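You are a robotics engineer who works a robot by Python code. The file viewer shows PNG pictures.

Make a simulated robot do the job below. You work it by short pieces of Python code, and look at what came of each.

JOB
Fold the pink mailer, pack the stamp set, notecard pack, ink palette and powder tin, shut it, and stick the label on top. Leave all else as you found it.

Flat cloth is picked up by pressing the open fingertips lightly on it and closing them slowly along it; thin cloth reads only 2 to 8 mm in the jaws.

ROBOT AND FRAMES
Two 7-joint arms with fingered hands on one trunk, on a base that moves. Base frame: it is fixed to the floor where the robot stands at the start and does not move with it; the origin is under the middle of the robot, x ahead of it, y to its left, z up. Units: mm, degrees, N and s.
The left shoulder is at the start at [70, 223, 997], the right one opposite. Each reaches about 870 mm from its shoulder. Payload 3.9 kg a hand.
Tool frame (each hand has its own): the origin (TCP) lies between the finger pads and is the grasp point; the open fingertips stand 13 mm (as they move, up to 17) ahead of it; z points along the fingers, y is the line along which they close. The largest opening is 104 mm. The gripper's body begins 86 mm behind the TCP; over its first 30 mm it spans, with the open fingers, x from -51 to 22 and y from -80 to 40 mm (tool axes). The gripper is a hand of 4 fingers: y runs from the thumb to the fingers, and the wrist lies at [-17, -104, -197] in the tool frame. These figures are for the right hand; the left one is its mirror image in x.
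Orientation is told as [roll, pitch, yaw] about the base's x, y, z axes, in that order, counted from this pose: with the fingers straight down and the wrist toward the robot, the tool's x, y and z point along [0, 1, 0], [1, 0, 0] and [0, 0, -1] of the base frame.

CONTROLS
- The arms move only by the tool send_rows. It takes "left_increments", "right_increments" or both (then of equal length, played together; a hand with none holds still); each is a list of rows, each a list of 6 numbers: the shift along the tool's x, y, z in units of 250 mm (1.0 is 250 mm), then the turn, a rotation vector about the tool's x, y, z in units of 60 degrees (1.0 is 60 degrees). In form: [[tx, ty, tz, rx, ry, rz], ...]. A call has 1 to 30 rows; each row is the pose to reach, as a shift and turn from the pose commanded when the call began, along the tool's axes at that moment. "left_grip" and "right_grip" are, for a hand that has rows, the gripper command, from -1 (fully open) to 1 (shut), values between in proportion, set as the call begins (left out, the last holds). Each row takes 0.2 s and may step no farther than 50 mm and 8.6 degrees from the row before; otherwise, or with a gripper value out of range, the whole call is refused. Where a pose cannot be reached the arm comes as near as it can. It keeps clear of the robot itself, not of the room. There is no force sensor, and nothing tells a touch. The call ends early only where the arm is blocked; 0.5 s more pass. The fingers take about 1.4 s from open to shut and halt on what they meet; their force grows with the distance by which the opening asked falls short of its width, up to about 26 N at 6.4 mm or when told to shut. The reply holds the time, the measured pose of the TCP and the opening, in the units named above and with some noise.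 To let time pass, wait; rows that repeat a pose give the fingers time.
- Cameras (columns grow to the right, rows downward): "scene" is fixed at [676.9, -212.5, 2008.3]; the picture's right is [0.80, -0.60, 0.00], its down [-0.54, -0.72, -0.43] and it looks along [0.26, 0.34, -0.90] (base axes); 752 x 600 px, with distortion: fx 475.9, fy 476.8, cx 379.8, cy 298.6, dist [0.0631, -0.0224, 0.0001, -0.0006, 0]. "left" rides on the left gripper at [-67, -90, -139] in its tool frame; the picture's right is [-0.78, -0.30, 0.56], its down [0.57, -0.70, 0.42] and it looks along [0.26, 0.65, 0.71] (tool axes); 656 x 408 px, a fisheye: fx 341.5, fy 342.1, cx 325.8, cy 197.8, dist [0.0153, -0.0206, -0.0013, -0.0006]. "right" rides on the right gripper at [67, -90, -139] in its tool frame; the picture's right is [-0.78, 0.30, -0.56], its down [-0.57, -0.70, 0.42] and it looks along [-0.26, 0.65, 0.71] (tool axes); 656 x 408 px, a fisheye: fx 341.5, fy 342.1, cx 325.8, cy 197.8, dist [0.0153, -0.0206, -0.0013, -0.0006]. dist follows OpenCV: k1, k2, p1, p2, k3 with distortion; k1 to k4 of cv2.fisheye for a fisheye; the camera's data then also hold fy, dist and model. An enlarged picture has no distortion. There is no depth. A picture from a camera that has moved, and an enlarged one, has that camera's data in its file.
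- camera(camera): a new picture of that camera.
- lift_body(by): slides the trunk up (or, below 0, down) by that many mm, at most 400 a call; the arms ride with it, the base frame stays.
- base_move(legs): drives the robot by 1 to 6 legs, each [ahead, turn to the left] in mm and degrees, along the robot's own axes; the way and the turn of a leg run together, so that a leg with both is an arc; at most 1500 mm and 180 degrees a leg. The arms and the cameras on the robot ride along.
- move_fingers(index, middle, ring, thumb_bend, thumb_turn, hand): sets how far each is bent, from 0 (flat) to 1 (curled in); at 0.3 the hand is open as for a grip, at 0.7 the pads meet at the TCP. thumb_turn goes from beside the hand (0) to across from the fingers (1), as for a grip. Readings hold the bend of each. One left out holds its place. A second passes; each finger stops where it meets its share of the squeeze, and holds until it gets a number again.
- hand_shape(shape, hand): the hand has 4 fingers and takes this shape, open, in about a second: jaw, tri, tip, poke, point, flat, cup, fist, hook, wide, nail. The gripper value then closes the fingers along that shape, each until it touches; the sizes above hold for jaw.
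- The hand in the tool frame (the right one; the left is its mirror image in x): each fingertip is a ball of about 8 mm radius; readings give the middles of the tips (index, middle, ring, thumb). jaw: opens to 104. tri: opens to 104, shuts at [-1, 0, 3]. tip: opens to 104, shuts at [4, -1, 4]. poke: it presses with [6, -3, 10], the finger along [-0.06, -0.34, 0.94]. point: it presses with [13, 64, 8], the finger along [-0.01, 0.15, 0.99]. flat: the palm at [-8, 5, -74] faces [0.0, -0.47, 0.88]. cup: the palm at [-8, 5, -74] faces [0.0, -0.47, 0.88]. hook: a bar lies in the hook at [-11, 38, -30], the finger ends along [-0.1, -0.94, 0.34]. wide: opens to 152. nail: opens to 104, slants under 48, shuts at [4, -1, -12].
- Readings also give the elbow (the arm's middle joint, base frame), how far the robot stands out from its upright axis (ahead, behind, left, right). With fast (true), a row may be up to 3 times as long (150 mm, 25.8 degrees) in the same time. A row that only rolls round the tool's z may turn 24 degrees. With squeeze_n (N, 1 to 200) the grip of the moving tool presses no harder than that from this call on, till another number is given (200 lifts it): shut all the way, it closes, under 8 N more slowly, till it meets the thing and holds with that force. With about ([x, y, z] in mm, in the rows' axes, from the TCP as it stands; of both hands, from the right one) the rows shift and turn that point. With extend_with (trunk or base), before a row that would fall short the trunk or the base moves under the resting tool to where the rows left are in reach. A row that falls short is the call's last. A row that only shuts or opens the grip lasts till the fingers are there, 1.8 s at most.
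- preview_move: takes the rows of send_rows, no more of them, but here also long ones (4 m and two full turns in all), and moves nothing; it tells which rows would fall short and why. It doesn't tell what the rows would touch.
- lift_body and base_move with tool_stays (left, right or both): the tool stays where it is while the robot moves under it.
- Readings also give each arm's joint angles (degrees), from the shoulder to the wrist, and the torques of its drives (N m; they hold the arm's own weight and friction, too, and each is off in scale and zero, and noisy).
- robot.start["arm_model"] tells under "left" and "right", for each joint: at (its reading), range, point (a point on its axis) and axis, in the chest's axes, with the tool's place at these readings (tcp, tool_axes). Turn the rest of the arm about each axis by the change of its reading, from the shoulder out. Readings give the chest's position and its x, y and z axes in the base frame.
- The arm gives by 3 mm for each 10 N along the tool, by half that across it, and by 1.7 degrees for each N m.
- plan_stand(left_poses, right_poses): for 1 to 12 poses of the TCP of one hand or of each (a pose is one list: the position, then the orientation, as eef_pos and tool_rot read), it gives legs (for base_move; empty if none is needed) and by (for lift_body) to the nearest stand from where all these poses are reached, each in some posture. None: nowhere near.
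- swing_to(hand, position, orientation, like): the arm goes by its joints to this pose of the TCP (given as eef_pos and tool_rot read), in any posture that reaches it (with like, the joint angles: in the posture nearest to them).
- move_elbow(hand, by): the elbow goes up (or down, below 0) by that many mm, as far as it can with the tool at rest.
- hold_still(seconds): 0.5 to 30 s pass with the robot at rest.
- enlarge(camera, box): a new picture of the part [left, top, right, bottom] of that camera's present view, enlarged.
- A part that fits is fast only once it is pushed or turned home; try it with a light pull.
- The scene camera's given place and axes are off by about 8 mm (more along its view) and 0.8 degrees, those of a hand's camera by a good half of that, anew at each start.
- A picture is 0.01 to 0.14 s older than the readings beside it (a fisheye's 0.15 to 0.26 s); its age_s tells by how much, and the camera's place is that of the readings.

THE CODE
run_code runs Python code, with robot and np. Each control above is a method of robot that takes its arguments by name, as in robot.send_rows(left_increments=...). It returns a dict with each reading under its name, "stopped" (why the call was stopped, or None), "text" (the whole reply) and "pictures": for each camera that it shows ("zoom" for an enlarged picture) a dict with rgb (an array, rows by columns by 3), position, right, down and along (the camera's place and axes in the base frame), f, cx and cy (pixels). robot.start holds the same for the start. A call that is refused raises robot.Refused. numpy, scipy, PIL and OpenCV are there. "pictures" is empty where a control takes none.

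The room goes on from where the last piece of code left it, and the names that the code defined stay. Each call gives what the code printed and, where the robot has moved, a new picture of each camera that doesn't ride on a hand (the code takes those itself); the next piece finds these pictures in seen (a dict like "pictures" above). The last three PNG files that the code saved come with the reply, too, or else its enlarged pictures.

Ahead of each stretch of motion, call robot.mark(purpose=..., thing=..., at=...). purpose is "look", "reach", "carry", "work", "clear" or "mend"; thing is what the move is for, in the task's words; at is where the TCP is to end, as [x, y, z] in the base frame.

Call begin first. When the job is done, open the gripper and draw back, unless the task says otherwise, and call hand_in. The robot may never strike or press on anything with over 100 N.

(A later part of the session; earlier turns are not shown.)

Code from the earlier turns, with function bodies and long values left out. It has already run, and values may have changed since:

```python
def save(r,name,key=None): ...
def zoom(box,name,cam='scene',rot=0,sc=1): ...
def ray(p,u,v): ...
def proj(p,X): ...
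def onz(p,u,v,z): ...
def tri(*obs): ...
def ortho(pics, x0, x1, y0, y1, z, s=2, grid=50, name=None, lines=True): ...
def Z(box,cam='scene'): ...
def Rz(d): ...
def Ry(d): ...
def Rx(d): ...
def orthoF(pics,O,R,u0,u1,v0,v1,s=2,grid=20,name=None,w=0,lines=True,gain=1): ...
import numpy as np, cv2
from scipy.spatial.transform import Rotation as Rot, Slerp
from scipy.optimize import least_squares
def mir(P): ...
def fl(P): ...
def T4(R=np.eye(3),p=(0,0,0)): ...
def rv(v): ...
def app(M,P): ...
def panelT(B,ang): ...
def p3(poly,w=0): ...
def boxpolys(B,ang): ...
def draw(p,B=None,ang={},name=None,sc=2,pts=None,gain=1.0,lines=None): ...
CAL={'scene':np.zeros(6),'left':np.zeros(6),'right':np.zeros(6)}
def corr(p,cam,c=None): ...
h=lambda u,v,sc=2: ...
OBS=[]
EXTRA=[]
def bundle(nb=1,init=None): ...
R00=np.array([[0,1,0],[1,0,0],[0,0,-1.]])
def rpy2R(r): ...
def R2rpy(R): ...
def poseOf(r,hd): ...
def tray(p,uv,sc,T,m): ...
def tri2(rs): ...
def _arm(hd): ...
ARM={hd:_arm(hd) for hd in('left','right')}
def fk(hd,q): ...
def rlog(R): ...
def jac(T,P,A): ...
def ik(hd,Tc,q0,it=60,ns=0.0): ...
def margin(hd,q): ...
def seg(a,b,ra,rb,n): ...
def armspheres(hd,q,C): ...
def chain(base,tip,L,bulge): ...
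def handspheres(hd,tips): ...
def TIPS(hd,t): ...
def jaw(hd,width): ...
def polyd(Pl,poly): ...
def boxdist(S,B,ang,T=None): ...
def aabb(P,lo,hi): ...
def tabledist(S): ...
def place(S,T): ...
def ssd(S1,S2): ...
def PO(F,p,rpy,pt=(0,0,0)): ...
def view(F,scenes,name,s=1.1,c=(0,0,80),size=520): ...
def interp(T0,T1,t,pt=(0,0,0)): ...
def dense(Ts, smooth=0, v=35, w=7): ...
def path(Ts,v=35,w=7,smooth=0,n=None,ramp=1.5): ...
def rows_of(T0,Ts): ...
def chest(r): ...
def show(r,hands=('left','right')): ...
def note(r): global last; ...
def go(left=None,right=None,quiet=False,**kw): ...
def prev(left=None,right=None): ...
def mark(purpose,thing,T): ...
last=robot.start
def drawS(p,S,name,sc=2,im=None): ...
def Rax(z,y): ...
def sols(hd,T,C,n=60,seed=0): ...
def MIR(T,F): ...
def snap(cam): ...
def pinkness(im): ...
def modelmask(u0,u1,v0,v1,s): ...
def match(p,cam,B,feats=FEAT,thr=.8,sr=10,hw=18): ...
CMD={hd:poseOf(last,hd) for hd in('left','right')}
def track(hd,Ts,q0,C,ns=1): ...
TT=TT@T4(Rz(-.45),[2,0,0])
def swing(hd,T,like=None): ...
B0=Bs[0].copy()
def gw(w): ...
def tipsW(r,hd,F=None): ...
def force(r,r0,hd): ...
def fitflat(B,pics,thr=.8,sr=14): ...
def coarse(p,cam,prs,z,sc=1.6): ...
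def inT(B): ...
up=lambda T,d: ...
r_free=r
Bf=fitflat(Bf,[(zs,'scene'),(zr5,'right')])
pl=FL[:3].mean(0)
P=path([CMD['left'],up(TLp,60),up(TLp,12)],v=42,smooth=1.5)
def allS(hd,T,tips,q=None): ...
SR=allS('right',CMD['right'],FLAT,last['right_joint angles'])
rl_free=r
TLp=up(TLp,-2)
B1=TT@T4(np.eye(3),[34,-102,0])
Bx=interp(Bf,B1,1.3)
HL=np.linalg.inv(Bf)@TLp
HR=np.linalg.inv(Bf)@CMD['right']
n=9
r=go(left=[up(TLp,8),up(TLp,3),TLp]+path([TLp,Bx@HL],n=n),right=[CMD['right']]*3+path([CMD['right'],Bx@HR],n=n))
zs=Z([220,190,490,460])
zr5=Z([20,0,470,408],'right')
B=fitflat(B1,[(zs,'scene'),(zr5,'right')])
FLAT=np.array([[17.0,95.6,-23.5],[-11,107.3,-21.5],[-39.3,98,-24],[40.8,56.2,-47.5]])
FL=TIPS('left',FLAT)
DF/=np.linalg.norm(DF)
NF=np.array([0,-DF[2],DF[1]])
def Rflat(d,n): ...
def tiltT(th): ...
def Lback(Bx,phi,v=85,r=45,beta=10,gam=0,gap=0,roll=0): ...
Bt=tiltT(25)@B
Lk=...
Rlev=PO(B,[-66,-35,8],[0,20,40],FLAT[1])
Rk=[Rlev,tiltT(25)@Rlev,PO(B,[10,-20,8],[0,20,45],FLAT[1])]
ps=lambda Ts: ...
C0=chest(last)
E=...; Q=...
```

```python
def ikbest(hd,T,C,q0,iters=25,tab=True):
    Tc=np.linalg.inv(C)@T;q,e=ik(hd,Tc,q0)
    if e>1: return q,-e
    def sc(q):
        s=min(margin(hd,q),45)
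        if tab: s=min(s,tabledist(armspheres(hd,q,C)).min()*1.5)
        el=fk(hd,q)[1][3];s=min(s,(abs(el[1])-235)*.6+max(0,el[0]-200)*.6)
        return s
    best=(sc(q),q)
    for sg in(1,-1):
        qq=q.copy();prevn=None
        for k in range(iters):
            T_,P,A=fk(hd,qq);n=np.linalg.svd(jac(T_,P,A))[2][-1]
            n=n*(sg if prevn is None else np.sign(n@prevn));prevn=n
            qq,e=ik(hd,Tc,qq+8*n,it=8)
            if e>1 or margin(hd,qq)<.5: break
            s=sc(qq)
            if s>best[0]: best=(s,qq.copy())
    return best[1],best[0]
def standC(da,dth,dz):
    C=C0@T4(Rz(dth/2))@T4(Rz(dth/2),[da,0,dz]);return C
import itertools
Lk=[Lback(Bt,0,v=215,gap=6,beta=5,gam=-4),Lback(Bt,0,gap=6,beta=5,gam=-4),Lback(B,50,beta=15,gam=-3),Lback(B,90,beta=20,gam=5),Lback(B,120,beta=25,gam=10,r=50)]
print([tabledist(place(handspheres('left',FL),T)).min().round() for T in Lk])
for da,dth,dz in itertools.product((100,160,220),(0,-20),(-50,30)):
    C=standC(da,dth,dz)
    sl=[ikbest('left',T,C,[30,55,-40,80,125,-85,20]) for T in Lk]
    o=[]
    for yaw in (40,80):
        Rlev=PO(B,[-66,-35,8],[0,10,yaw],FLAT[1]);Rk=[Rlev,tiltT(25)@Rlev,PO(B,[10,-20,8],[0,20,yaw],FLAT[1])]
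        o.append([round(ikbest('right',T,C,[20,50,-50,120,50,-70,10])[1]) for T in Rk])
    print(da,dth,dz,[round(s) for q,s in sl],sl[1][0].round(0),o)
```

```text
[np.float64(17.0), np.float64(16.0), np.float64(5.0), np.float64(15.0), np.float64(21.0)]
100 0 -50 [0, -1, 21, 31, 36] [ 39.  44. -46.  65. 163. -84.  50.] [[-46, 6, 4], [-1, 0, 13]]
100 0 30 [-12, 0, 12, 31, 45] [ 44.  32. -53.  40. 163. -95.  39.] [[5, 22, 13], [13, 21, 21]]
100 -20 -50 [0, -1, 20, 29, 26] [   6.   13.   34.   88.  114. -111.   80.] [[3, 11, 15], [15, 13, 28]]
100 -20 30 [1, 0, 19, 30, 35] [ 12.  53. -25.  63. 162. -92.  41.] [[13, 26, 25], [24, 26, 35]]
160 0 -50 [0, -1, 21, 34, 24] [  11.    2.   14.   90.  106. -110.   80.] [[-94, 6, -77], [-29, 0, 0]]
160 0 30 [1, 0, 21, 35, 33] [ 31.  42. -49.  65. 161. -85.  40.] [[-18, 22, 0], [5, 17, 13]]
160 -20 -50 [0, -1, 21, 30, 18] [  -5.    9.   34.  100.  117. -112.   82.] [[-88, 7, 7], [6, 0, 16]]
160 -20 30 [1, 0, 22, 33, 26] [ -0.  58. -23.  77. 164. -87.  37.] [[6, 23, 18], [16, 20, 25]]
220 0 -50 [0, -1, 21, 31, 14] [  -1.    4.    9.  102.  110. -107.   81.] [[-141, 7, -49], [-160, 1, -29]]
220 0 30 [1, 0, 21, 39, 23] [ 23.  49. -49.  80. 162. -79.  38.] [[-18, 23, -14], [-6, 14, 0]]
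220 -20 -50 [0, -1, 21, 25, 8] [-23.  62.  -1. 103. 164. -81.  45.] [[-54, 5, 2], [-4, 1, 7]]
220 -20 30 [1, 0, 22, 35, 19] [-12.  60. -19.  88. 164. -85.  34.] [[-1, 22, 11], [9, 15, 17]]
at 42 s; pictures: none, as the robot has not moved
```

```python
lib=r'''
def solve_pose(hd,C,HS,q0,target,Bx,ang,tip=0,clear=5,extra=None,qref=None,wq=.03,obst=None,tcl=10,jm=22,skip=(),Tref=None,wR=.05):
    T_=panelT(Bx,ang);lo,hi=ARM[hd]['rng'].T
    near=np.clip((np.linalg.norm(HS[:,:3]-HS[tip,:3],axis=1)-22)/50,0,1)
    def res(q,rep=False):
        Tq,P,A=fk(hd,q);T=C@Tq;S=np.vstack([place(HS,T),armspheres(hd,q,C)[3:]])
        cl=np.concatenate([near*clear-(1-near)*1.5,np.full(len(S)-len(HS),clear+12)])
        D=boxdist(S,Bx,ang,T_);d=np.min([D[n] for n in D if n not in skip],0);dt=tabledist(S)
        tc=np.concatenate([near*tcl,np.full(len(S)-len(HS),tcl+10)])
        mg=np.minimum(q-lo,hi-q);el=P[3]
        out=[target(S[tip,:3],T),np.minimum(d-cl,0)*.7,np.minimum(dt-tc,0)*.7,np.minimum(mg-jm,0)*.4,[min(0,abs(el[1])-290+max(0,el[0]-180))*.2]]
        do=None
        if obst is not None:
            do=(np.linalg.norm(S[:,None,:3]-obst[None,:,:3],axis=2)-S[:,None,3]-obst[None,:,3]).min(1);out.append(np.minimum(do-20,0)*.5)
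        if qref is not None: out.append((q-qref)*wq)
        if Tref is not None: out.append(rlog(Tref[:3,:3].T@T[:3,:3])*wR)
        if extra is not None: out.append(extra(T,S))
        if rep:
            far=np.concatenate([near>.3,np.ones(len(S)-len(HS),bool)]);nm=min((n for n in D if n not in skip),key=lambda n:D[n][far].min())
            return dict(err=round(float(np.linalg.norm(out[0])),1),box=(nm,round(float(D[nm][far].min()),1)),tab=round(float(dt.min()),1),jm=round(float(mg.min())),ob=None if do is None else round(float(do.min())))
        return np.concatenate(out)
    s=least_squares(res,np.clip(q0,lo+.5,hi-.5),bounds=(lo,hi),diff_step=None,max_nfev=60,x_scale=10.,ftol=1e-4)
    return s.x,C@fk(hd,s.x)[0],s.cost,res(s.x,True)
def onpanel(Bx,ang,name,u,v,gap=0,wu=.3,wv=.3,side=-1):
    Ti=np.linalg.inv(panelT(Bx,ang)[name]);w=-9.6-gap if side<0 else 8+gap
    return lambda p,T:(app(Ti,p)-[u,v,w])*[wu,wv,2]
def report(hd,Ts,tips,Bs,angs,Q=None,C=None,other=None):
    HS=handspheres(hd,tips)
    for i,T in enumerate(Ts):
        S=place(HS,T);Bx=Bs[i] if isinstance(Bs,list) else Bs;a=angs[i] if isinstance(angs,list) else angs
        if Q is not None: S=np.vstack([S,armspheres(hd,Q[i],C)[3:]])
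        D=boxdist(S,Bx,a);o=sorted((D[n].min(),n,int(D[n].argmin())) for n in D)[:3];dt=tabledist(S)
        print(i,' '.join(f'{n}:{d:.0f}#{k}' for d,n,k in o),f'| table {dt.min():.0f}#{dt.argmin()}','' if Q is None else f'jm {margin(hd,Q[i]):.0f} {Q[i].round(0)}','' if other is None else f'other {ssd(S,other):.0f}')
'''
open('lib3.py','w').write(lib); exec(lib)
FIST=np.array([[10,2,-40],[-11,4,-40],[-31,2,-42],[0,-20,-25.]])
PT=FLAT.copy();PT[1:]=FIST[1:]
C=standC(120,-15,20)
def dirs(T,Bx): M=Bx[:3,:3].T@T[:3,:3];return 'd',(M@DF).round(2),'n',(M@NF).round(2)
np.set_printoptions(precision=2)
import time
for nm,tips,tip,n0,q0 in (('flat down -',FL,1,-1,[20,50,-40,80,130,-85,-130]),('flat down +',FL,1,-1,[50,55,-80,70,-30,70,60]),('flat up +',FL,1,1,[50,55,-80,70,-30,70,-110]),('flat up -',FL,1,1,[20,50,-40,80,130,-85,40]),('index down +',TIPS('left',PT),0,-1,[50,55,-80,70,-30,70,60]),('index down -',TIPS('left',PT),0,-1,[20,50,-40,80,130,-85,-130])):
    HS=handspheres('left',tips);t0=time.time()
    T=PO(Bt,[130,90,-14],Rflat([-.05,-1,-.05],[0,0,n0]),tips[tip]);q,e=ik('left',np.linalg.inv(C)@T,q0)
    print(nm)
    for Bx,phi in ((Bt,0),(B,55),(B,90),(B,115)):
        q,T,c,rp=solve_pose('left',C,HS,q,onpanel(Bx,{'B':phi},'B',135,95),Bx,{'B':phi},tip=tip,qref=q,clear=2)
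        print('  ',phi,q.round(0),round(c),rp,*dirs(T,B))
```

```text
flat down -
   0 [  33.   43.  -34.   47.  131.  -91. -117.] 2 {'err': 0.5, 'box': ('eBL', 0.8), 'tab': 9.9, 'jm': 24, 'ob': None} d [-0.36 -0.93  0.05] n [ 0.08 -0.08 -0.99]
   55 [ 41.  51. -49.  61. 120. -93. -73.] 1 {'err': 0.2, 'box': ('eBL', 0.3), 'tab': 21.2, 'jm': 22, 'ob': None} d [-0.46 -0.81 -0.35] n [-0.32  0.52 -0.79]
   90 [ 46.  55. -56.  68. 122. -94. -75.] 8 {'err': 1.2, 'box': ('fL', -3.8), 'tab': 36.6, 'jm': 21, 'ob': None} d [-0.58 -0.71 -0.4 ] n [-0.21  0.6  -0.77]
   115 [ 43.  60. -64.  70. 141. -93. -50.] 1 {'err': 0.0, 'box': ('fL', 9.0), 'tab': 24.6, 'jm': 22, 'ob': None} d [-0.47 -0.84 -0.27] n [-0.72  0.54 -0.44]
flat down +
   0 [ 41.  49. -81.  39. -11.  84.  25.] 5 {'err': 1.4, 'box': ('fL', 0.9), 'tab': 9.8, 'jm': 31, 'ob': None} d [-0.4  -0.92 -0.03] n [ 0.33 -0.12 -0.94]
   55 [ 46.  45. -91.  31. -11.  88.  33.] 65 {'err': 0.9, 'box': ('eBL', -8.2), 'tab': 17.7, 'jm': 27, 'ob': None} d [-0.45 -0.89 -0.1 ] n [ 0.17  0.02 -0.98]
   90 [  62.   45. -109.   36.  -21.   93.   48.] 11 {'err': 0.1, 'box': ('eBL', 1.7), 'tab': 43.5, 'jm': 22, 'ob': None} d [-0.71 -0.63 -0.32] n [ 0.08  0.37 -0.93]
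   115 [  69.   42. -114.   40.  -30.   93.   45.] 0 {'err': 0.0, 'box': ('eBL', 16.6), 'tab': 42.7, 'jm': 22, 'ob': None} d [-0.82 -0.39 -0.42] n [ 0.27  0.39 -0.88]
flat up +
   0 [  20.   42.  -28.   49.  -44.  105. -166.] 52 {'err': 3.8, 'box': ('eBL', -3.3), 'tab': 21.7, 'jm': 6, 'ob': None} d [-0.18 -0.95 -0.24] n [-0.77 -0.02  0.64]
   55 [  45.   46.  -72.   36.  -29.  110. -163.] 61 {'err': 4.0, 'box': ('eBL', -3.8), 'tab': 26.2, 'jm': 5, 'ob': None} d [-0.48 -0.75 -0.47] n [-0.67 -0.04  0.74]
   90 [  63.   58.  -92.   62.  -31.   95. -133.] 10 {'err': 0.9, 'box': ('fL', -1.3), 'tab': 52.0, 'jm': 20, 'ob': None} d [-0.56 -0.37 -0.74] n [-0.64 -0.38  0.67]
   115 [  71.   57.  -98.   71.  -41.   93. -135.] 0 {'err': 0.0, 'box': ('fL', 14.9), 'tab': 47.8, 'jm': 22, 'ob': None} d [-0.52 -0.14 -0.84] n [-0.81 -0.24  0.54]
flat up -
   0 [  22.   44.  -18.   54.  146. -107.   53.] 97 {'err': 9.0, 'box': ('eBL', -4.1), 'tab': 15.5, 'jm': 8, 'ob': None} d [-0.24 -0.96 -0.14] n [-0.41 -0.03  0.91]
   55 [ 25.  51. -27.  70. 139. -92.  78.] 1 {'err': 0.1, 'box': ('eBL', 0.4), 'tab': 34.4, 'jm': 23, 'ob': None} d [-0.35 -0.81 -0.46] n [-0.23 -0.4   0.89]
   90 [ 24.  54. -28.  73. 144. -93.  87.] 4 {'err': 1.3, 'box': ('eBL', -3.0), 'tab': 51.5, 'jm': 20, 'ob': None} d [-0.44 -0.8  -0.41] n [-0.08 -0.42  0.91]
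   115 [ 25.  54. -30.  76. 142. -94.  92.] 8 {'err': 1.1, 'box': ('eBL', 1.2), 'tab': 44.8, 'jm': 21, 'ob': None} d [-0.52 -0.73 -0.44] n [-0.07 -0.48  0.88]
index down +
   0 [ 27.  59. -62.  61. -12.  64.  18.] 9 {'err': 3.1, 'box': ('eBL', -0.9), 'tab': 7.4, 'jm': 51, 'ob': None} d [-0.17 -0.98 -0.01] n [ 0.55 -0.09 -0.83]
   55 [ 30.  59. -64.  63. -19.  61.  12.] 0 {'err': 0.0, 'box': ('eBL', 2.1), 'tab': 10.0, 'jm': 54, 'ob': None} d [-0.27 -0.95 -0.17] n [ 0.68 -0.06 -0.73]
   90 [ 29.  61. -64.  66. -19.  65.  13.] 0 {'err': 0.0, 'box': ('eBL', 13.5), 'tab': 16.7, 'jm': 50, 'ob': None} d [-0.35 -0.93 -0.11] n [ 0.64 -0.15 -0.76]
   115 [ 28.  61. -65.  67. -19.  67.  13.] 0 {'err': 0.0, 'box': ('eBL', 16.7), 'tab': 10.0, 'jm': 48, 'ob': None} d [-0.4  -0.91 -0.08] n [ 0.6  -0.19 -0.78]
index down -
   0 [  19.   53.  -26.   72.  135.  -67. -133.] 9 {'err': 3.1, 'box': ('eBL', -0.9), 'tab': 7.4, 'jm': 29, 'ob': None} d [-0.17 -0.98 -0.01] n [ 0.55 -0.09 -0.83]
   55 [  21.   53.  -29.   76.  128.  -65. -138.] 0 {'err': 0.0, 'box': ('eBL', 2.3), 'tab': 10.0, 'jm': 34, 'ob': None} d [-0.28 -0.95 -0.17] n [ 0.68 -0.07 -0.73]
   90 [  20.   54.  -29.   79.  130.  -69. -138.] 0 {'err': 0.0, 'box': ('eBL', 14.1), 'tab': 19.2, 'jm': 34, 'ob': None} d [-0.37 -0.92 -0.13] n [ 0.64 -0.15 -0.75]
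   115 [  19.   54.  -30.   80.  131.  -72. -138.] 0 {'err': 0.0, 'box': ('eBL', 17.9), 'tab': 13.1, 'jm': 33, 'ob': None} d [-0.42 -0.9  -0.11] n [ 0.61 -0.19 -0.77]
at 42 s; pictures: none, as the robot has not moved
```

```python
np.set_printoptions(precision=1)
def Rh(yaw,pitch,roll=0): return Rz(yaw)@Ry(pitch)@Rx(roll)@R00
def Rh2(yaw,pitch,roll=0): return Rz(yaw)@Rx(roll)@Ry(pitch)@R00
Rlev=PO(B,[-68,-45,8],Rh2(65,10,-14),FLAT[0])
print(app(np.linalg.inv(B)@Rlev,FLAT))
C=standC(120,-15,0)
Rk=[up(Rlev,25),Rlev]+[tiltT(t)@Rlev for t in (10,20,30)]
Pr=path([CMD['right'],up(CMD['right'],30),up(Rlev,25)],v=25,smooth=1.2)
Q,E=track('right',Pr,last['right_joint angles'],C0);print(Q[-1],E.max(),len(Pr))
q=Q[-1]
for s in np.linspace(0,1,8): q,e=ik('right',np.linalg.inv(standC(120*s,-15*s,0))@Pr[-1],q,ns=1)
print(q,e)
Q,E=track('right',Rk,q,C);print(E)
report('right',Rk,FLAT,[B,B]+[tiltT(t)@B for t in (10,20,30)],{},Q,C)
Pl=path([CMD['left'],up(CMD['left'],30),TT@T4(np.eye(3),[50,25,110])@np.linalg.inv(TT)@CMD['left']@T4(np.eye(3))],n=len(Pr),smooth=1)
prev(left=Pl,right=Pr)
view(B,[(tiltT(25)@B,{},[allS('right',tiltT(25)@Rlev,FLAT),armspheres('right',Q[-2],C)])],'v.png',s=.8,c=(-50,-100,100))
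```

```text
[[ -68.   -45.     8. ]
 [ -37.8  -46.8   10.9]
 [ -17.5  -65.9   21.7]
 [-110.2  -63.5   31.8]]
[ 16.2  79.6 -52.  134.7  41.1 -45.3   1.4] 0.00020735047813185195 11
[ 14.4  67.  -60.1 143.7  28.4 -57.1  -2.9] 0.04300475806121978
[0. 0. 0. 0. 0.]
0 base:25#0 F:27#0 sR:63#2 | table 30#1 jm 0 [ 13.  66. -59. 144.  28. -58.  -4.] 
1 base:-0#0 F:5#0 sR:46#23 | table 5#1 jm 4 [ 13.  65. -62. 140.  25. -55.  -4.] 
2 base:-0#0 F:5#0 sR:46#23 | table 5#1 jm 6 [  3.  64. -62. 138.   6. -46.  -1.] 
3 base:0#0 F:5#0 sR:46#23 | table 5#1 jm 11 [ -8.  61. -59. 133. -14. -35.   2.] 
4 base:-0#0 F:5#0 sR:46#23 | table 5#1 jm 19 [-20.  53. -51. 125. -33. -22.   6.] 
every row is in reach
at 42 s; pictures: scene, v.png
```

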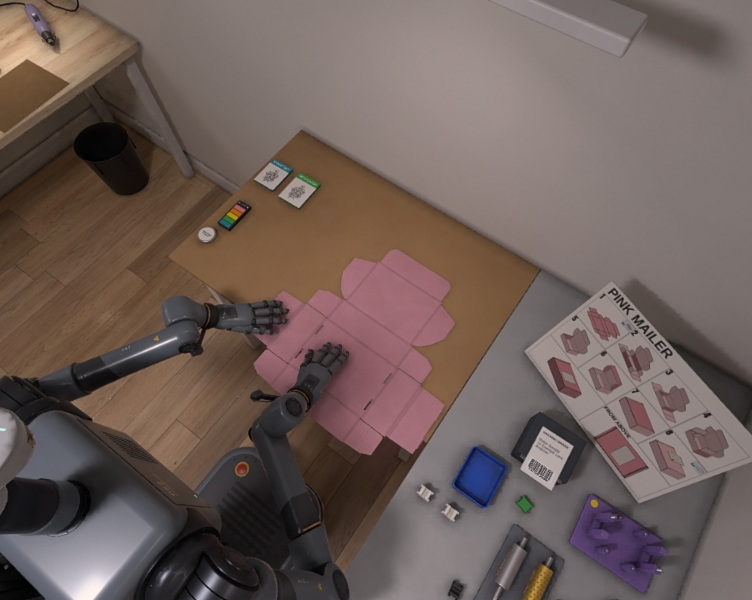

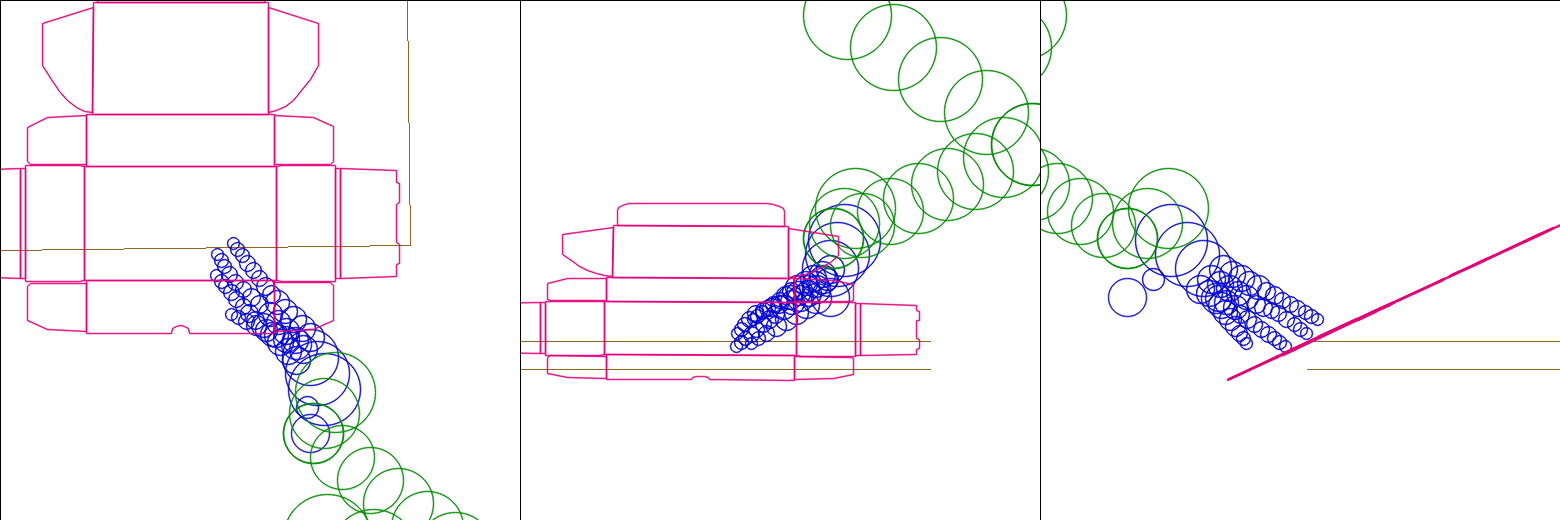

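```python
Rlev=PO(B,[-68,-45,8],Rh2(80,-3,-7),FLAT[0])
print(app(np.linalg.inv(B)@Rlev,FLAT))
C=standC(95,-15,0)
Rk=[up(Rlev,25),Rlev]+[tiltT(t)@Rlev for t in (10,20,30)]
Pr=path([CMD['right'],up(CMD['right'],30),up(Rlev,25)],v=25,smooth=1.2)
Q,E=track('right',Pr,last['right_joint angles'],C0);print(Q[-1],E.max(),len(Pr))
report('right',Pr,FLAT,B,{},Q,C0)
q=Q[-1]
for s in np.linspace(0,1,8): q,e=ik('right',np.linalg.inv(standC(95*s,-15*s,0))@Pr[-1],q,ns=1)
Q,E=track('right',Rk,q,C);print(E)
report('right',Rk,FLAT,[B,B]+[tiltT(t)@B for t in (10,20,30)],{},Q,C)
tips=TIPS('left',PT);HS=handspheres('left',tips)
for q in ([27,59,-62,61,-12,64,18],[19,53,-26,72,135,-67,-133]):
  q=np.array(q,float)
  for Bx,phi in ((Bt,0),(B,90)):
        q,T,c,rp=solve_pose('left',C,HS,q,onpanel(Bx,{'B':phi},'B',135,95),Bx,{'B':phi},tip=0,qref=q,clear=2)
        print('  ',phi,q.round(0),round(c),rp,*dirs(T,B))
```

```text
[[ -68.   -45.     8. ]
 [ -38.4  -38.2   10. ]
 [ -12.6  -52.4   15.5]
 [-100.9  -80.4   26.8]]
[ 42.5  82.9 -72.9 119.8 100.3 -26.9 -52.5] 0.005802822777218187 13
0 base:1#1 F:37#29 B:37#1 | table 3#1 jm 30 [  7.  30. -57. 114. -14. -68.  62.] 
1 base:20#1 B:45#1 F:54#29 | table 22#1 jm 26 [  8.  33. -56. 118. -10. -68.  58.] 
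2 base:25#1 B:49#1 F:57#30 | table 27#1 jm 23 [  8.  39. -54. 121.  -4. -63.  53.] 
3 base:26#1 B:50#2 F:55#30 | table 28#1 jm 21 [  8.  45. -53. 123.   2. -57.  47.] 
4 base:27#1 B:51#2 F:54#31 | table 28#1 jm 20 [  9.  51. -53. 124.   8. -51.  41.] 
5 base:27#0 F:51#3 B:54#2 | table 29#0 jm 19 [ 11.  57. -53. 125.  15. -45.  35.] 
6 base:27#0 F:48#3 B:57#2 | table 29#0 jm 19 [ 13.  63. -54. 125.  23. -39.  28.] 
7 base:27#0 F:46#3 B:61#2 | table 29#0 jm 19 [ 17.  69. -57. 125.  32. -33.  19.] 
8 base:27#0 F:45#3 B:67#2 | table 28#0 jm 19 [ 23.  74. -61. 125.  43. -27.   9.] 
9 base:26#0 F:41#0 eFR:66#28 | table 29#0 jm 19 [ 30.  79. -68. 125.  57. -23.  -5.] 
10 base:26#0 F:34#0 eFR:61#29 | table 29#1 jm 20 [ 39.  82. -74. 124.  77. -22. -25.] 
11 base:25#0 F:28#0 eFR:55#30 | table 29#1 jm 23 [ 43.  83. -74. 121.  96. -25. -47.] 
12 base:25#0 F:27#0 eFR:53#30 | table 29#1 jm 24 [ 42.  83. -73. 120. 100. -27. -53.] 
[0. 0. 0. 0. 0.]
0 base:25#0 F:27#0 eFR:53#30 | table 29#1 jm 16 [ 46.  72. -78. 128.  81. -31. -40.] 
1 base:-0#0 F:5#0 eFR:29#30 | table 4#1 jm 20 [ 44.  70. -80. 124.  79. -29. -42.] 
2 base:0#0 F:5#0 eFR:29#30 | table 4#1 jm 18 [ 37.  71. -80. 126.  60. -21. -36.] 
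3 base:0#0 F:5#0 eFR:29#30 | table 4#1 jm 19 [ 25.  70. -74. 125.  40. -15. -31.] 
4 base:0#0 F:5#0 eFR:29#30 | table 4#1 jm 22 [ 11.  66. -65. 122.  25.  -9. -32.] 
   0 [ 31.  58. -63.  57. -12.  66.  20.] 9 {'err': 3.1, 'box': ('eBL', -0.9), 'tab': 7.4, 'jm': 49, 'ob': None} d [-0.2 -1.  -0. ] n [ 0.6 -0.1 -0.8]
   90 [ 33.  59. -65.  61. -17.  68.  17.] 0 {'err': 0.0, 'box': ('eBL', 12.7), 'tab': 10.0, 'jm': 47, 'ob': None} d [-0.3 -0.9 -0.1] n [ 0.6 -0.1 -0.8]
   0 [  23.   52.  -26.   69.  135.  -69. -131.] 9 {'err': 3.1, 'box': ('eBL', -0.9), 'tab': 7.4, 'jm': 29, 'ob': None} d [-0.2 -1.  -0. ] n [ 0.6 -0.1 -0.8]
   90 [  24.   53.  -28.   74.  131.  -72. -134.] 0 {'err': 0.0, 'box': ('eBL', 12.9), 'tab': 10.0, 'jm': 33, 'ob': None} d [-0.3 -0.9 -0.1] n [ 0.6 -0.1 -0.8]
at 42 s; pictures: none, as the robot has not moved
```

```python
TLmid=PO(B,[85,215,110],Rflat([.45,-.85,-.3],[0.1,0,-1]),FL[0])
Pl=path([CMD['left'],up(CMD['left'],45),TLmid],n=len(Pr),smooth=1.2)
Q,E=track('left',Pl,last['left_joint angles'],C0);print(Q[-1],E.max())
prev(left=Pl,right=Pr)
mark('reach','pink mailer back wall',Rlev)
r=go(left=Pl,right=Pr)
r=note(robot.base_move(legs=[[95,-15]],tool_stays='both'));show(r);print(r['robot x, y, heading'],inT(chest(r)))
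```

```text
[ 18.   45.5 -14.6  94.8  87.1 -60.4 -55.3] 1.6655592395852356e-05
every row is in reach
t 44.9 stopped None chest [304.0, 45.6, 1207.5]
left table [104.5 196.6  64.5] [  5.4 -16.5 -65.9] err(table) [-0.2 -0.6  0.9] rot [0.  0.  0.1] w 95.9
   q [17.7, 45.4, -14.3, 95.5, 86.6, -60.4, -55.0] tau [12.36, 7.81, 7.41, 6.37, -0.05, 0.73, 0.13] 
   tips [[-16.1, 95.2, -24.1], [10.6, 101.4, -13.6], [39.7, 96.8, -23.3], [-40.6, 56.2, -46.7]] [0.0, 0.01, 0.0, 0.33, 0.0]
right table [ -32.8 -241.3    8.1] [-7.1 -2.9 79.7] err(table) [-1.6  1.8 -0.4] rot [ 0.1 -0.1  0. ] w 96.3
   q [41.4, 82.9, -72.0, 120.2, 99.2, -27.1, -51.8] tau [13.53, 9.79, 10.66, 1.0, -0.29, 0.29, 0.0] 
   tips [[16.3, 94.8, -23.5], [-11.0, 105.8, -19.4], [-39.0, 96.7, -23.6], [40.8, 56.2, -47.9]] [0.0, 0.0, 0.0, 0.7, 0.01]
t 47.8 stopped None chest [399.4, 63.5, 1206.1]
left table [106.8 199.   64. ] [  5.3 -16.6 -65.6] err(table) [2.  1.8 0.4] rot [-0.   0.  -0.2] w 95.9
   q [-28.1, 50.5, 17.4, 121.1, 93.5, -55.9, -57.0] tau [3.78, 8.18, 6.99, 5.62, -0.04, 0.72, 0.14] 
   tips [[-16.1, 95.2, -24.1], [11.6, 101.4, -15.2], [39.7, 96.8, -23.3], [-40.6, 56.2, -46.7]] [0.0, 0.01, 0.0, 0.33, 0.0]
right table [ -27.1 -239.7    8.3] [-7.  -2.9 80. ] err(table) [ 4.2  3.5 -0.2] rot [ 0.   0.  -0.4] w 96.3
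   q [44.8, 72.4, -77.8, 128.0, 79.9, -31.2, -39.8] tau [13.8, 7.45, 10.62, 2.67, -0.33, 0.38, -0.05] 
   tips [[16.3, 94.8, -23.5], [-11.0, 105.8, -19.4], [-39.0, 96.7, -23.6], [40.8, 56.2, -47.9]] [0.0, 0.0, 0.0, 0.7, 0.01]
[399.1, 61.9, 2.5] (array([-394.4,  -44.9,  406.8]), array([ -0. ,   0. , -14.4]))
at 48 s; pictures: scene
```

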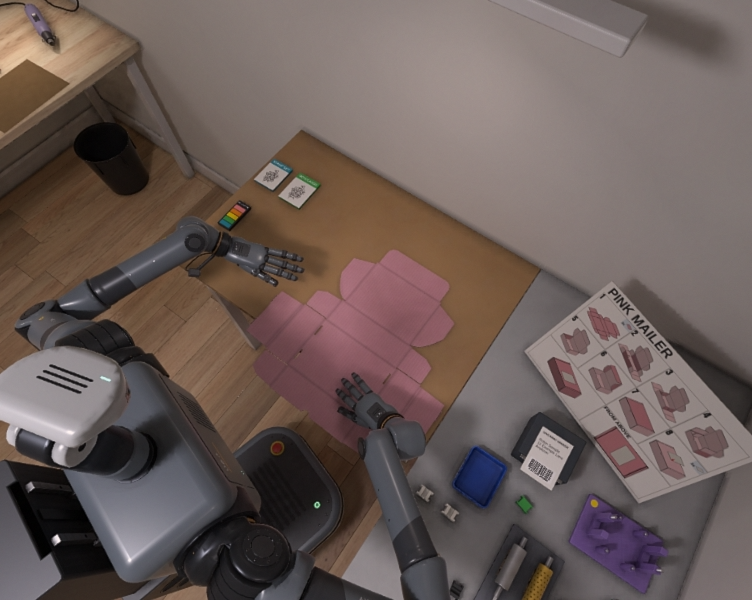

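```python
def sync(hd,verbose=True):
    key=hd+' fingertips at the last pose, as now bent (base frame)';tips=np.array(last[hd+'_fingertips'],float)
    A=[];Bw=[]
    for off in ([0,0,0],[.1213,.0507,-.0811],[-.0817,.1109,-.0313],[.0305,-.1311,-.1019],[-.0509,-.0415,-.1507]):
        r=robot.preview_move(**{hd+'_increments':[off+[0,0,0]]})
        if key in r: A+=list(tips+np.array(off)*250);Bw+=r[key]
    A=np.array(A);Bw=np.array(Bw,float)
    R=Rot.align_vectors(Bw-Bw.mean(0),A-A.mean(0))[0].as_matrix();Tm=poseOf(last,hd)
    T=T4(R,Bw.mean(0)-R@A.mean(0))
    if verbose: print(hd,'cmd vs old',TT[:3,:3].T@(T[:3,3]-CMD[hd][:3,3]),rlog(CMD[hd][:3,:3].T@R),'vs meas',TT[:3,:3].T@(T[:3,3]-Tm[:3,3]),rlog(Tm[:3,:3].T@R),'res',np.abs(app(T,A)-Bw).max())
    return T
for hd in('left','right'): CMD[hd]=sync(hd)
print(last['left_elbow'],last['right_elbow'])
zs=Z([220,220,490,470]);zr5=Z([20,0,470,408],'right');zl5=Z([180,0,640,408],'left')
for pc in ([(zs,'scene')],[(zr5,'right')],[(zl5,'left')]):
    try: print(pc[0][1],inT(fitflat(B,pc)))
    except Exception as e: print(e)
draw(corr(zl5,'left'),B,name='a.png',sc=1.4);draw(corr(zr5,'right'),B,name='b.png',sc=1.4)
r=note(robot.move_fingers(hand='left',index=0.0,middle=1.0,ring=1.0,thumb_bend=0.8,thumb_turn=0.5));show(r,['left'])
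```

```text
left cmd vs old [1.4 2.9 1.6] [0.1 0.4 0.1] vs meas [-0.6  1.1  1.1] [0.2 0.4 0.3] res 1.0626299388912344
right cmd vs old [ 3.4  4.1 -0.6] [-0.5 -0.1 -0.4] vs meas [-0.8  0.6 -0.4] [-0.5 -0.1 -0. ] res 1.0283650127307737
[353.5, 508.2, 1050.0] [642.7, -399.8, 1153.4]
[17]
shift [-2.9 -0.5  0.3] rms 1.0492757483178736
scene (array([  31.8, -103. ,    1.7]), array([ 0. ,  0. , -0.4]))
[11]
shift [-2.6  6.9  1. ] rms 0.899694770067421
right (array([ 32.2, -95.7,   1.7]), array([0. , 0. , 0.3]))
[12]
shift [-1.2 -0.9  0.7] rms 0.8423031673200891
left (array([  33.5, -103.5,    1.7]), array([0. , 0. , 0.1]))
t 49.1 stopped None chest [399.2, 63.4, 1206.1]
left table [106.4 199.3  64. ] [  5.3 -16.6 -65.5] err(table) [ 0.3 -0.8 -1.1] rot [-0.2 -0.3 -0.4] w 66.9
   q [-28.1, 50.5, 17.3, 121.1, 93.4, -56.0, -57.0] tau [3.62, 8.53, 7.42, 5.51, -0.02, 0.55, 0.08] 
   tips [[-16.1, 95.2, -24.1], [11.0, 61.7, 10.8], [33.8, 53.0, 3.1], [-58.5, 25.7, -29.6]] [0.0, 0.27, 0.34, 0.83, 0.33]
at 49 s; pictures: scene, a.png, b.png
```

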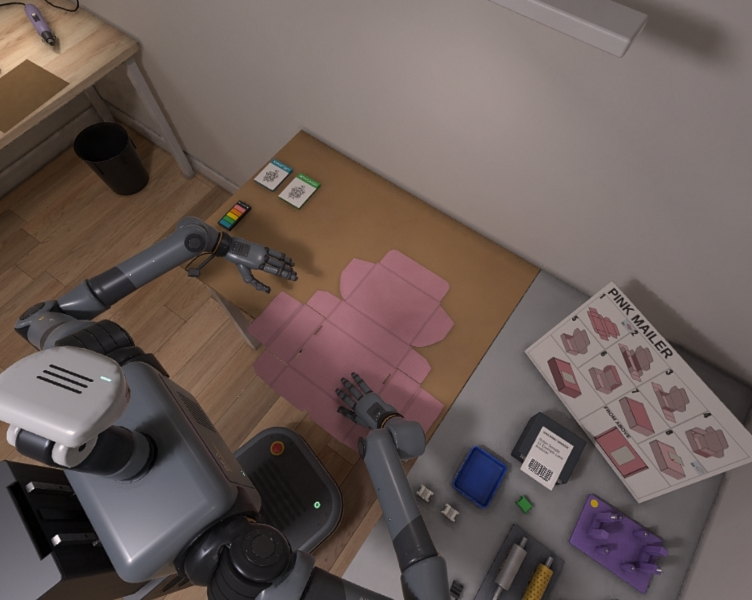

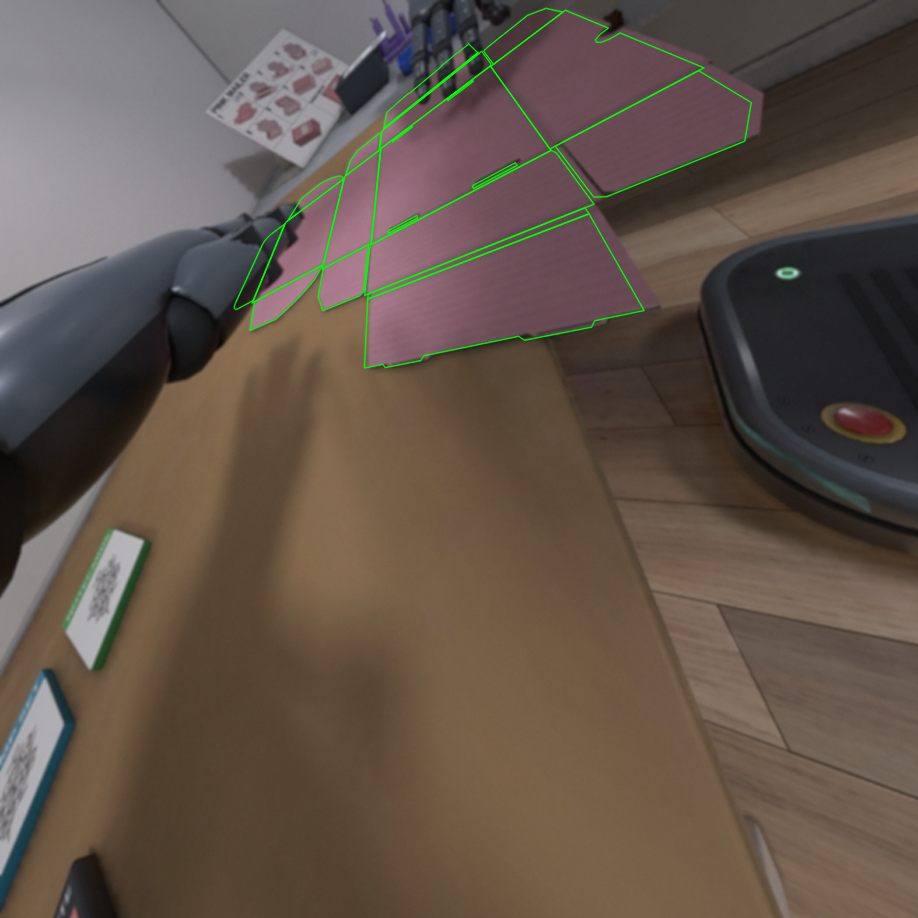

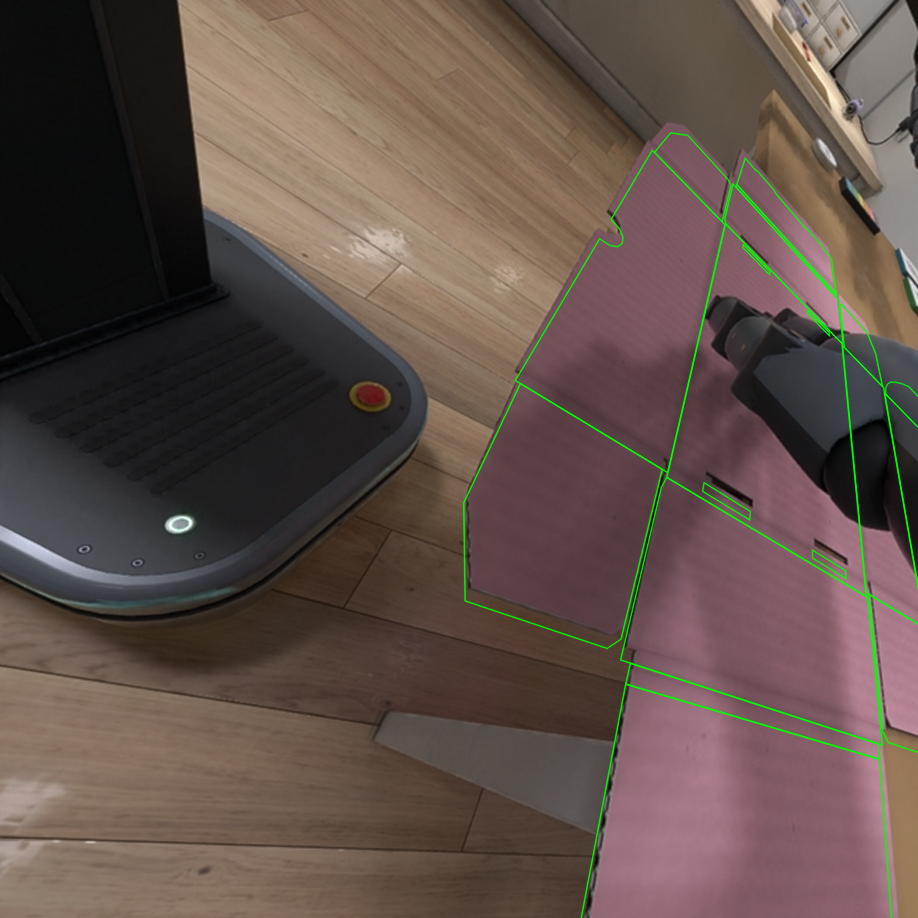

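```python
Bq=TT@T4(Rz(-.2),[32.5,-102,1.7])
for p,c in ((zs,'scene'),(zr5,'right'),(zl5,'left')):
    m=match(p,c,Bq,thr=.85,sr=14);print(c,len(m));OBS.append((c,p,m,1))
EXTRA.append(lambda cal,z,s,Bs:(z-801)/1.0)
cal,zt,sb,Bs=bundle(2,[[967,104,7.7],[Bq[0,3],Bq[1,3],16.8]])
CAL.update(cal);B=Bs[1].copy();print(inT(B))
_=orthoF([corr(zs,'scene')],TT[:3,3],TT[:3,:3],-130,120,-420,250,s=2.2,grid=20,name='a.png')
zl6=zoom([100,60,400,300],'b.png',cam='left',sc=1.4)
```

```text
scene 15
right 11
left 11
right 0 rms 0.51 max 1.35
left 1 rms 1.13 max 3.17
scene 2 rms 0.46 max 1.19
right 3 rms 0.51 max 1.39
right 4 rms 0.44 max 0.97
left 5 rms 0.65 max 2.63
left 6 rms 0.47 max 0.82
right 7 rms 0.46 max 0.96
scene 8 rms 0.75 max 1.36
right 9 rms 0.59 max 1.16
left 10 rms 0.46 max 1.16
{'scene': array([ 7.27,  1.92,  2.65, -0.45, -0.07,  0.07]), 'left': array([-3.34, -0.74,  8.82,  0.4 ,  0.39, -0.15]), 'right': array([-3.34,  0.61, -5.36, -0.07, -0.26,  0.13])} 
z 801.8707958681698 s 0.9966962953574201 [965.71 106.23   7.75 821.54 134.39  16.78] sd [1.01 0.   0.69 0.71 0.11 0.6  0.65 0.11]
(array([  30.1, -100.1,    2.6]), array([ 0. ,  0. , -0.2]))
at 49 s; pictures: a.png, b.png
```

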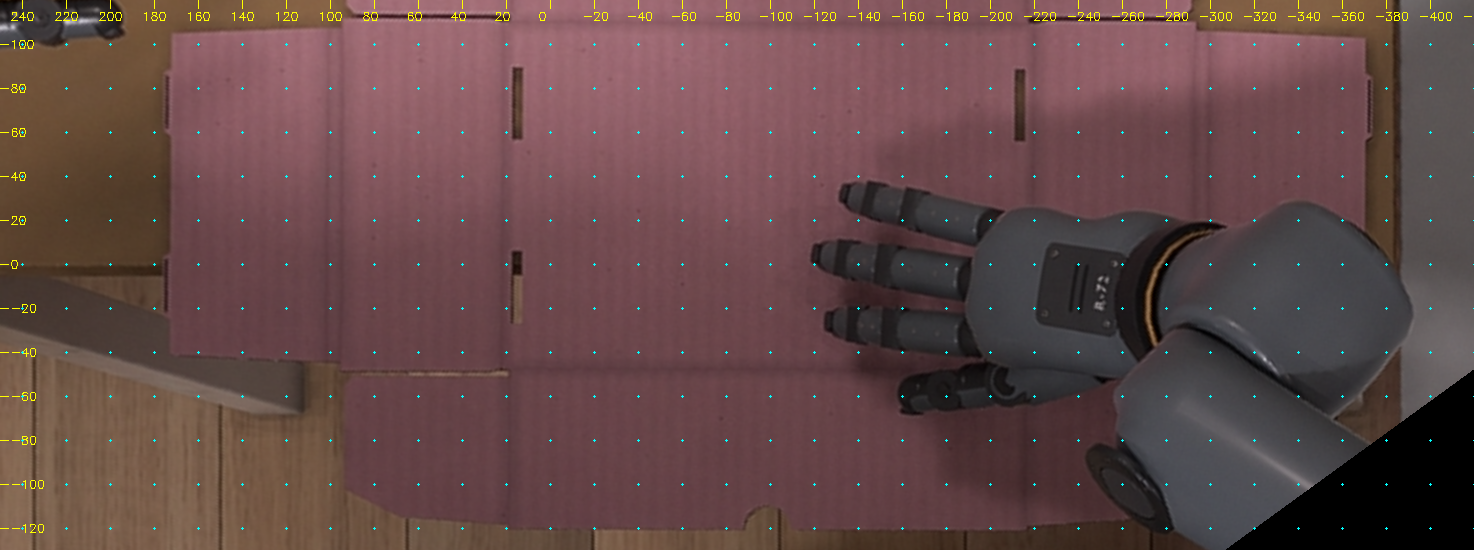

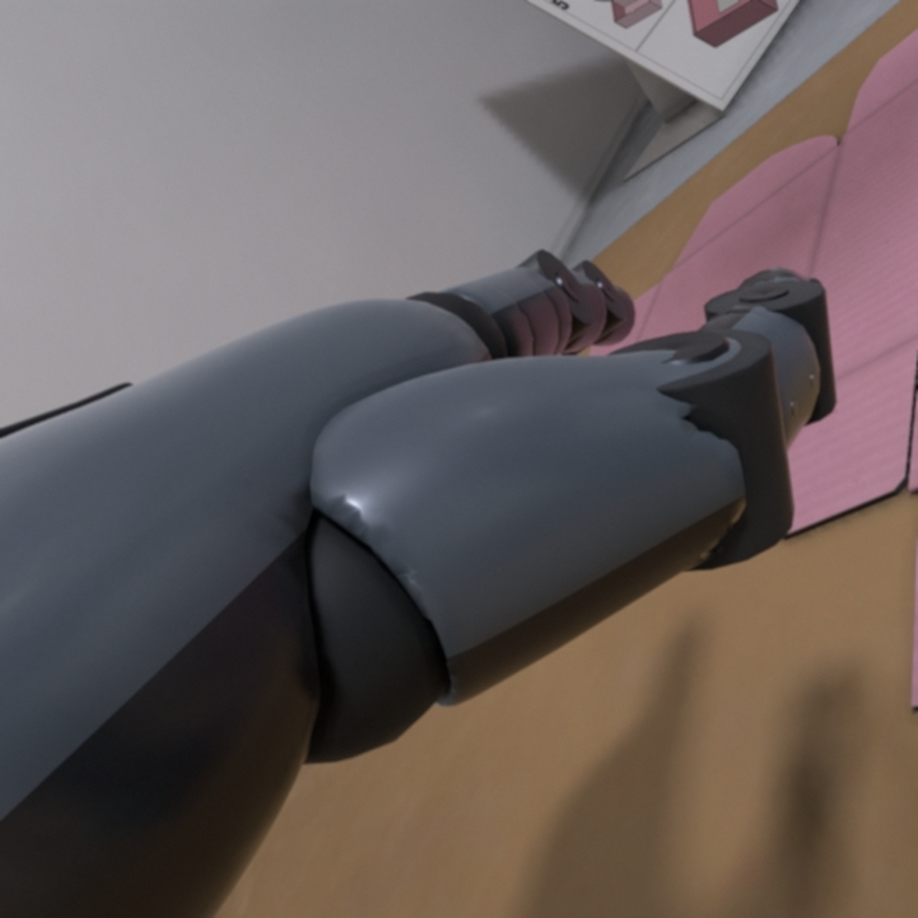

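```python
TT=TT@T4(np.eye(3),[-2.5,0,0]);TT[2,3]=800.0;B[2,3]=801.7;print(inT(B))
r=note(robot.move_fingers(hand='left',thumb_bend=1.0,thumb_turn=1.0));show(r,['left'])
FR=np.array(last['right_fingertips'])
Rlev=PO(B,[-67,-45,8],Rh2(80,-3,-7),FR[0])
Rk=[CMD['right'],Rlev]+[tiltT(t)@Rlev for t in np.linspace(3,27,9)]
Pr=path(Rk,v=10,w=3,smooth=.6);print(len(Pr))
# the rising blank against the waiting left hand
for t in (10,20,27):
    D=boxdist(place(handspheres('left',TIPS('left',PT)),CMD['left']),tiltT(t)@B,{});print(t,sorted((round(d.min()),n) for n,d in D.items())[:3])
prev(right=Pr)
```

```text
(array([  32.6, -100.1,    1.7]), array([ 0. ,  0. , -0.2]))
t 50.4 stopped None chest [399.2, 63.4, 1206.1]
left table [108.9 199.2  63.3] [  5.3 -16.6 -65.5] err(table) [ 0.2 -0.9 -1.1] rot [-0.2 -0.3 -0.4] w 47.0
   q [-28.1, 50.5, 17.3, 121.1, 93.4, -56.0, -57.0] tau [3.84, 8.91, 7.34, 5.68, -0.08, 0.54, 0.06] 
   tips [[-16.1, 95.2, -24.1], [11.3, -2.6, 1.2], [29.2, -3.9, -7.5], [-21.9, 33.8, -33.4]] [0.0, 0.73, 0.75, 1.0, 0.76]
13
10 [(69, 'iL'), (82, 'eBL'), (86, 'sL')]
20 [(54, 'iL'), (57, 'eBL'), (69, 'sL')]
27 [(39, 'eBL'), (46, 'iL'), (60, 'sL')]
every row is in reach
at 50 s; pictures: scene
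```

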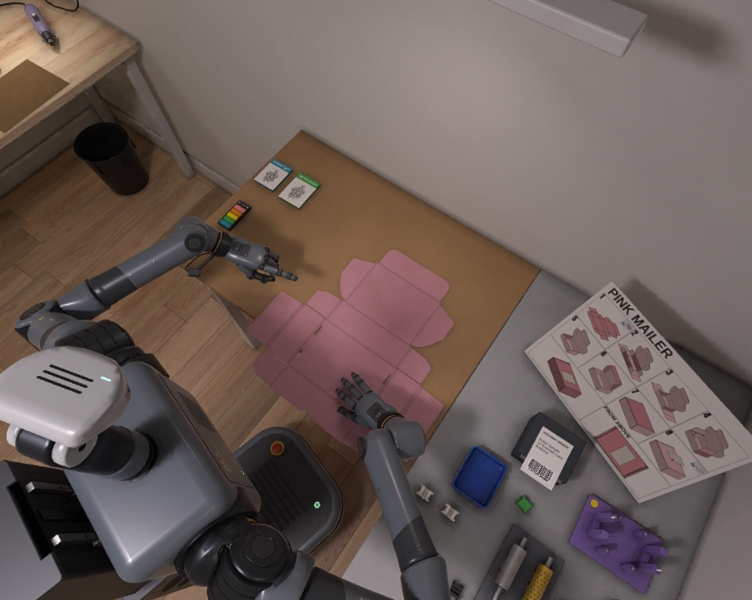

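```python
mark('work','pink mailer back wall',Pr[-1])
r=go(right=Pr);show(r,['left'])
Bt=tiltT(25)@B
zs=Z([220,200,490,470]);zl5=Z([180,0,640,408],'left');zr5=Z([20,0,520,408],'right')
draw(corr(zs,'scene'),Bt,name='a.png',sc=1.5);draw(corr(zl5,'left'),Bt,name='b.png',sc=1.4);draw(corr(zr5,'right'),Bt,name='c.png',sc=1.4)
```

```text
t 53.5 stopped None chest [399.4, 63.1, 1208.2]
right table [ -22.1 -240.6  -26.7] [-33.6  -6.9  82.8] err(table) [-1.3 -0.2  2.4] rot [ 0.   0.2 -0.3] w 0.3
   q [13.2, 68.6, -66.5, 125.4, 29.4, -12.1, -32.9] tau [8.0, 8.82, 8.07, 2.89, -0.67, 0.07, 0.01] 
   tips [[15.7, 95.3, -23.5], [-11.3, 105.3, -18.4], [-39.0, 96.7, -23.6], [40.8, 56.2, -47.9]] [0.0, 0.0, 0.0, 0.7, 0.01]
t 53.5 stopped None chest [399.4, 63.1, 1208.2]
left table [107.2 201.4  63.5] [  5.3 -16.6 -65.5] err(table) [-1.5  1.3 -0.9] rot [-0.2 -0.3 -0.4] w 45.0
   q [-28.1, 50.5, 17.3, 121.1, 93.4, -56.0, -57.0] tau [3.63, 9.24, 7.74, 5.65, -0.06, 0.53, 0.09] 
   tips [[-16.1, 95.2, -24.1], [10.4, -17.2, -44.2], [29.2, -13.6, -58.2], [-12.1, 35.7, -34.5]] [0.0, 0.93, 0.98, 1.0, 1.0]
at 54 s; pictures: scene, a.png, b.png, c.png
```

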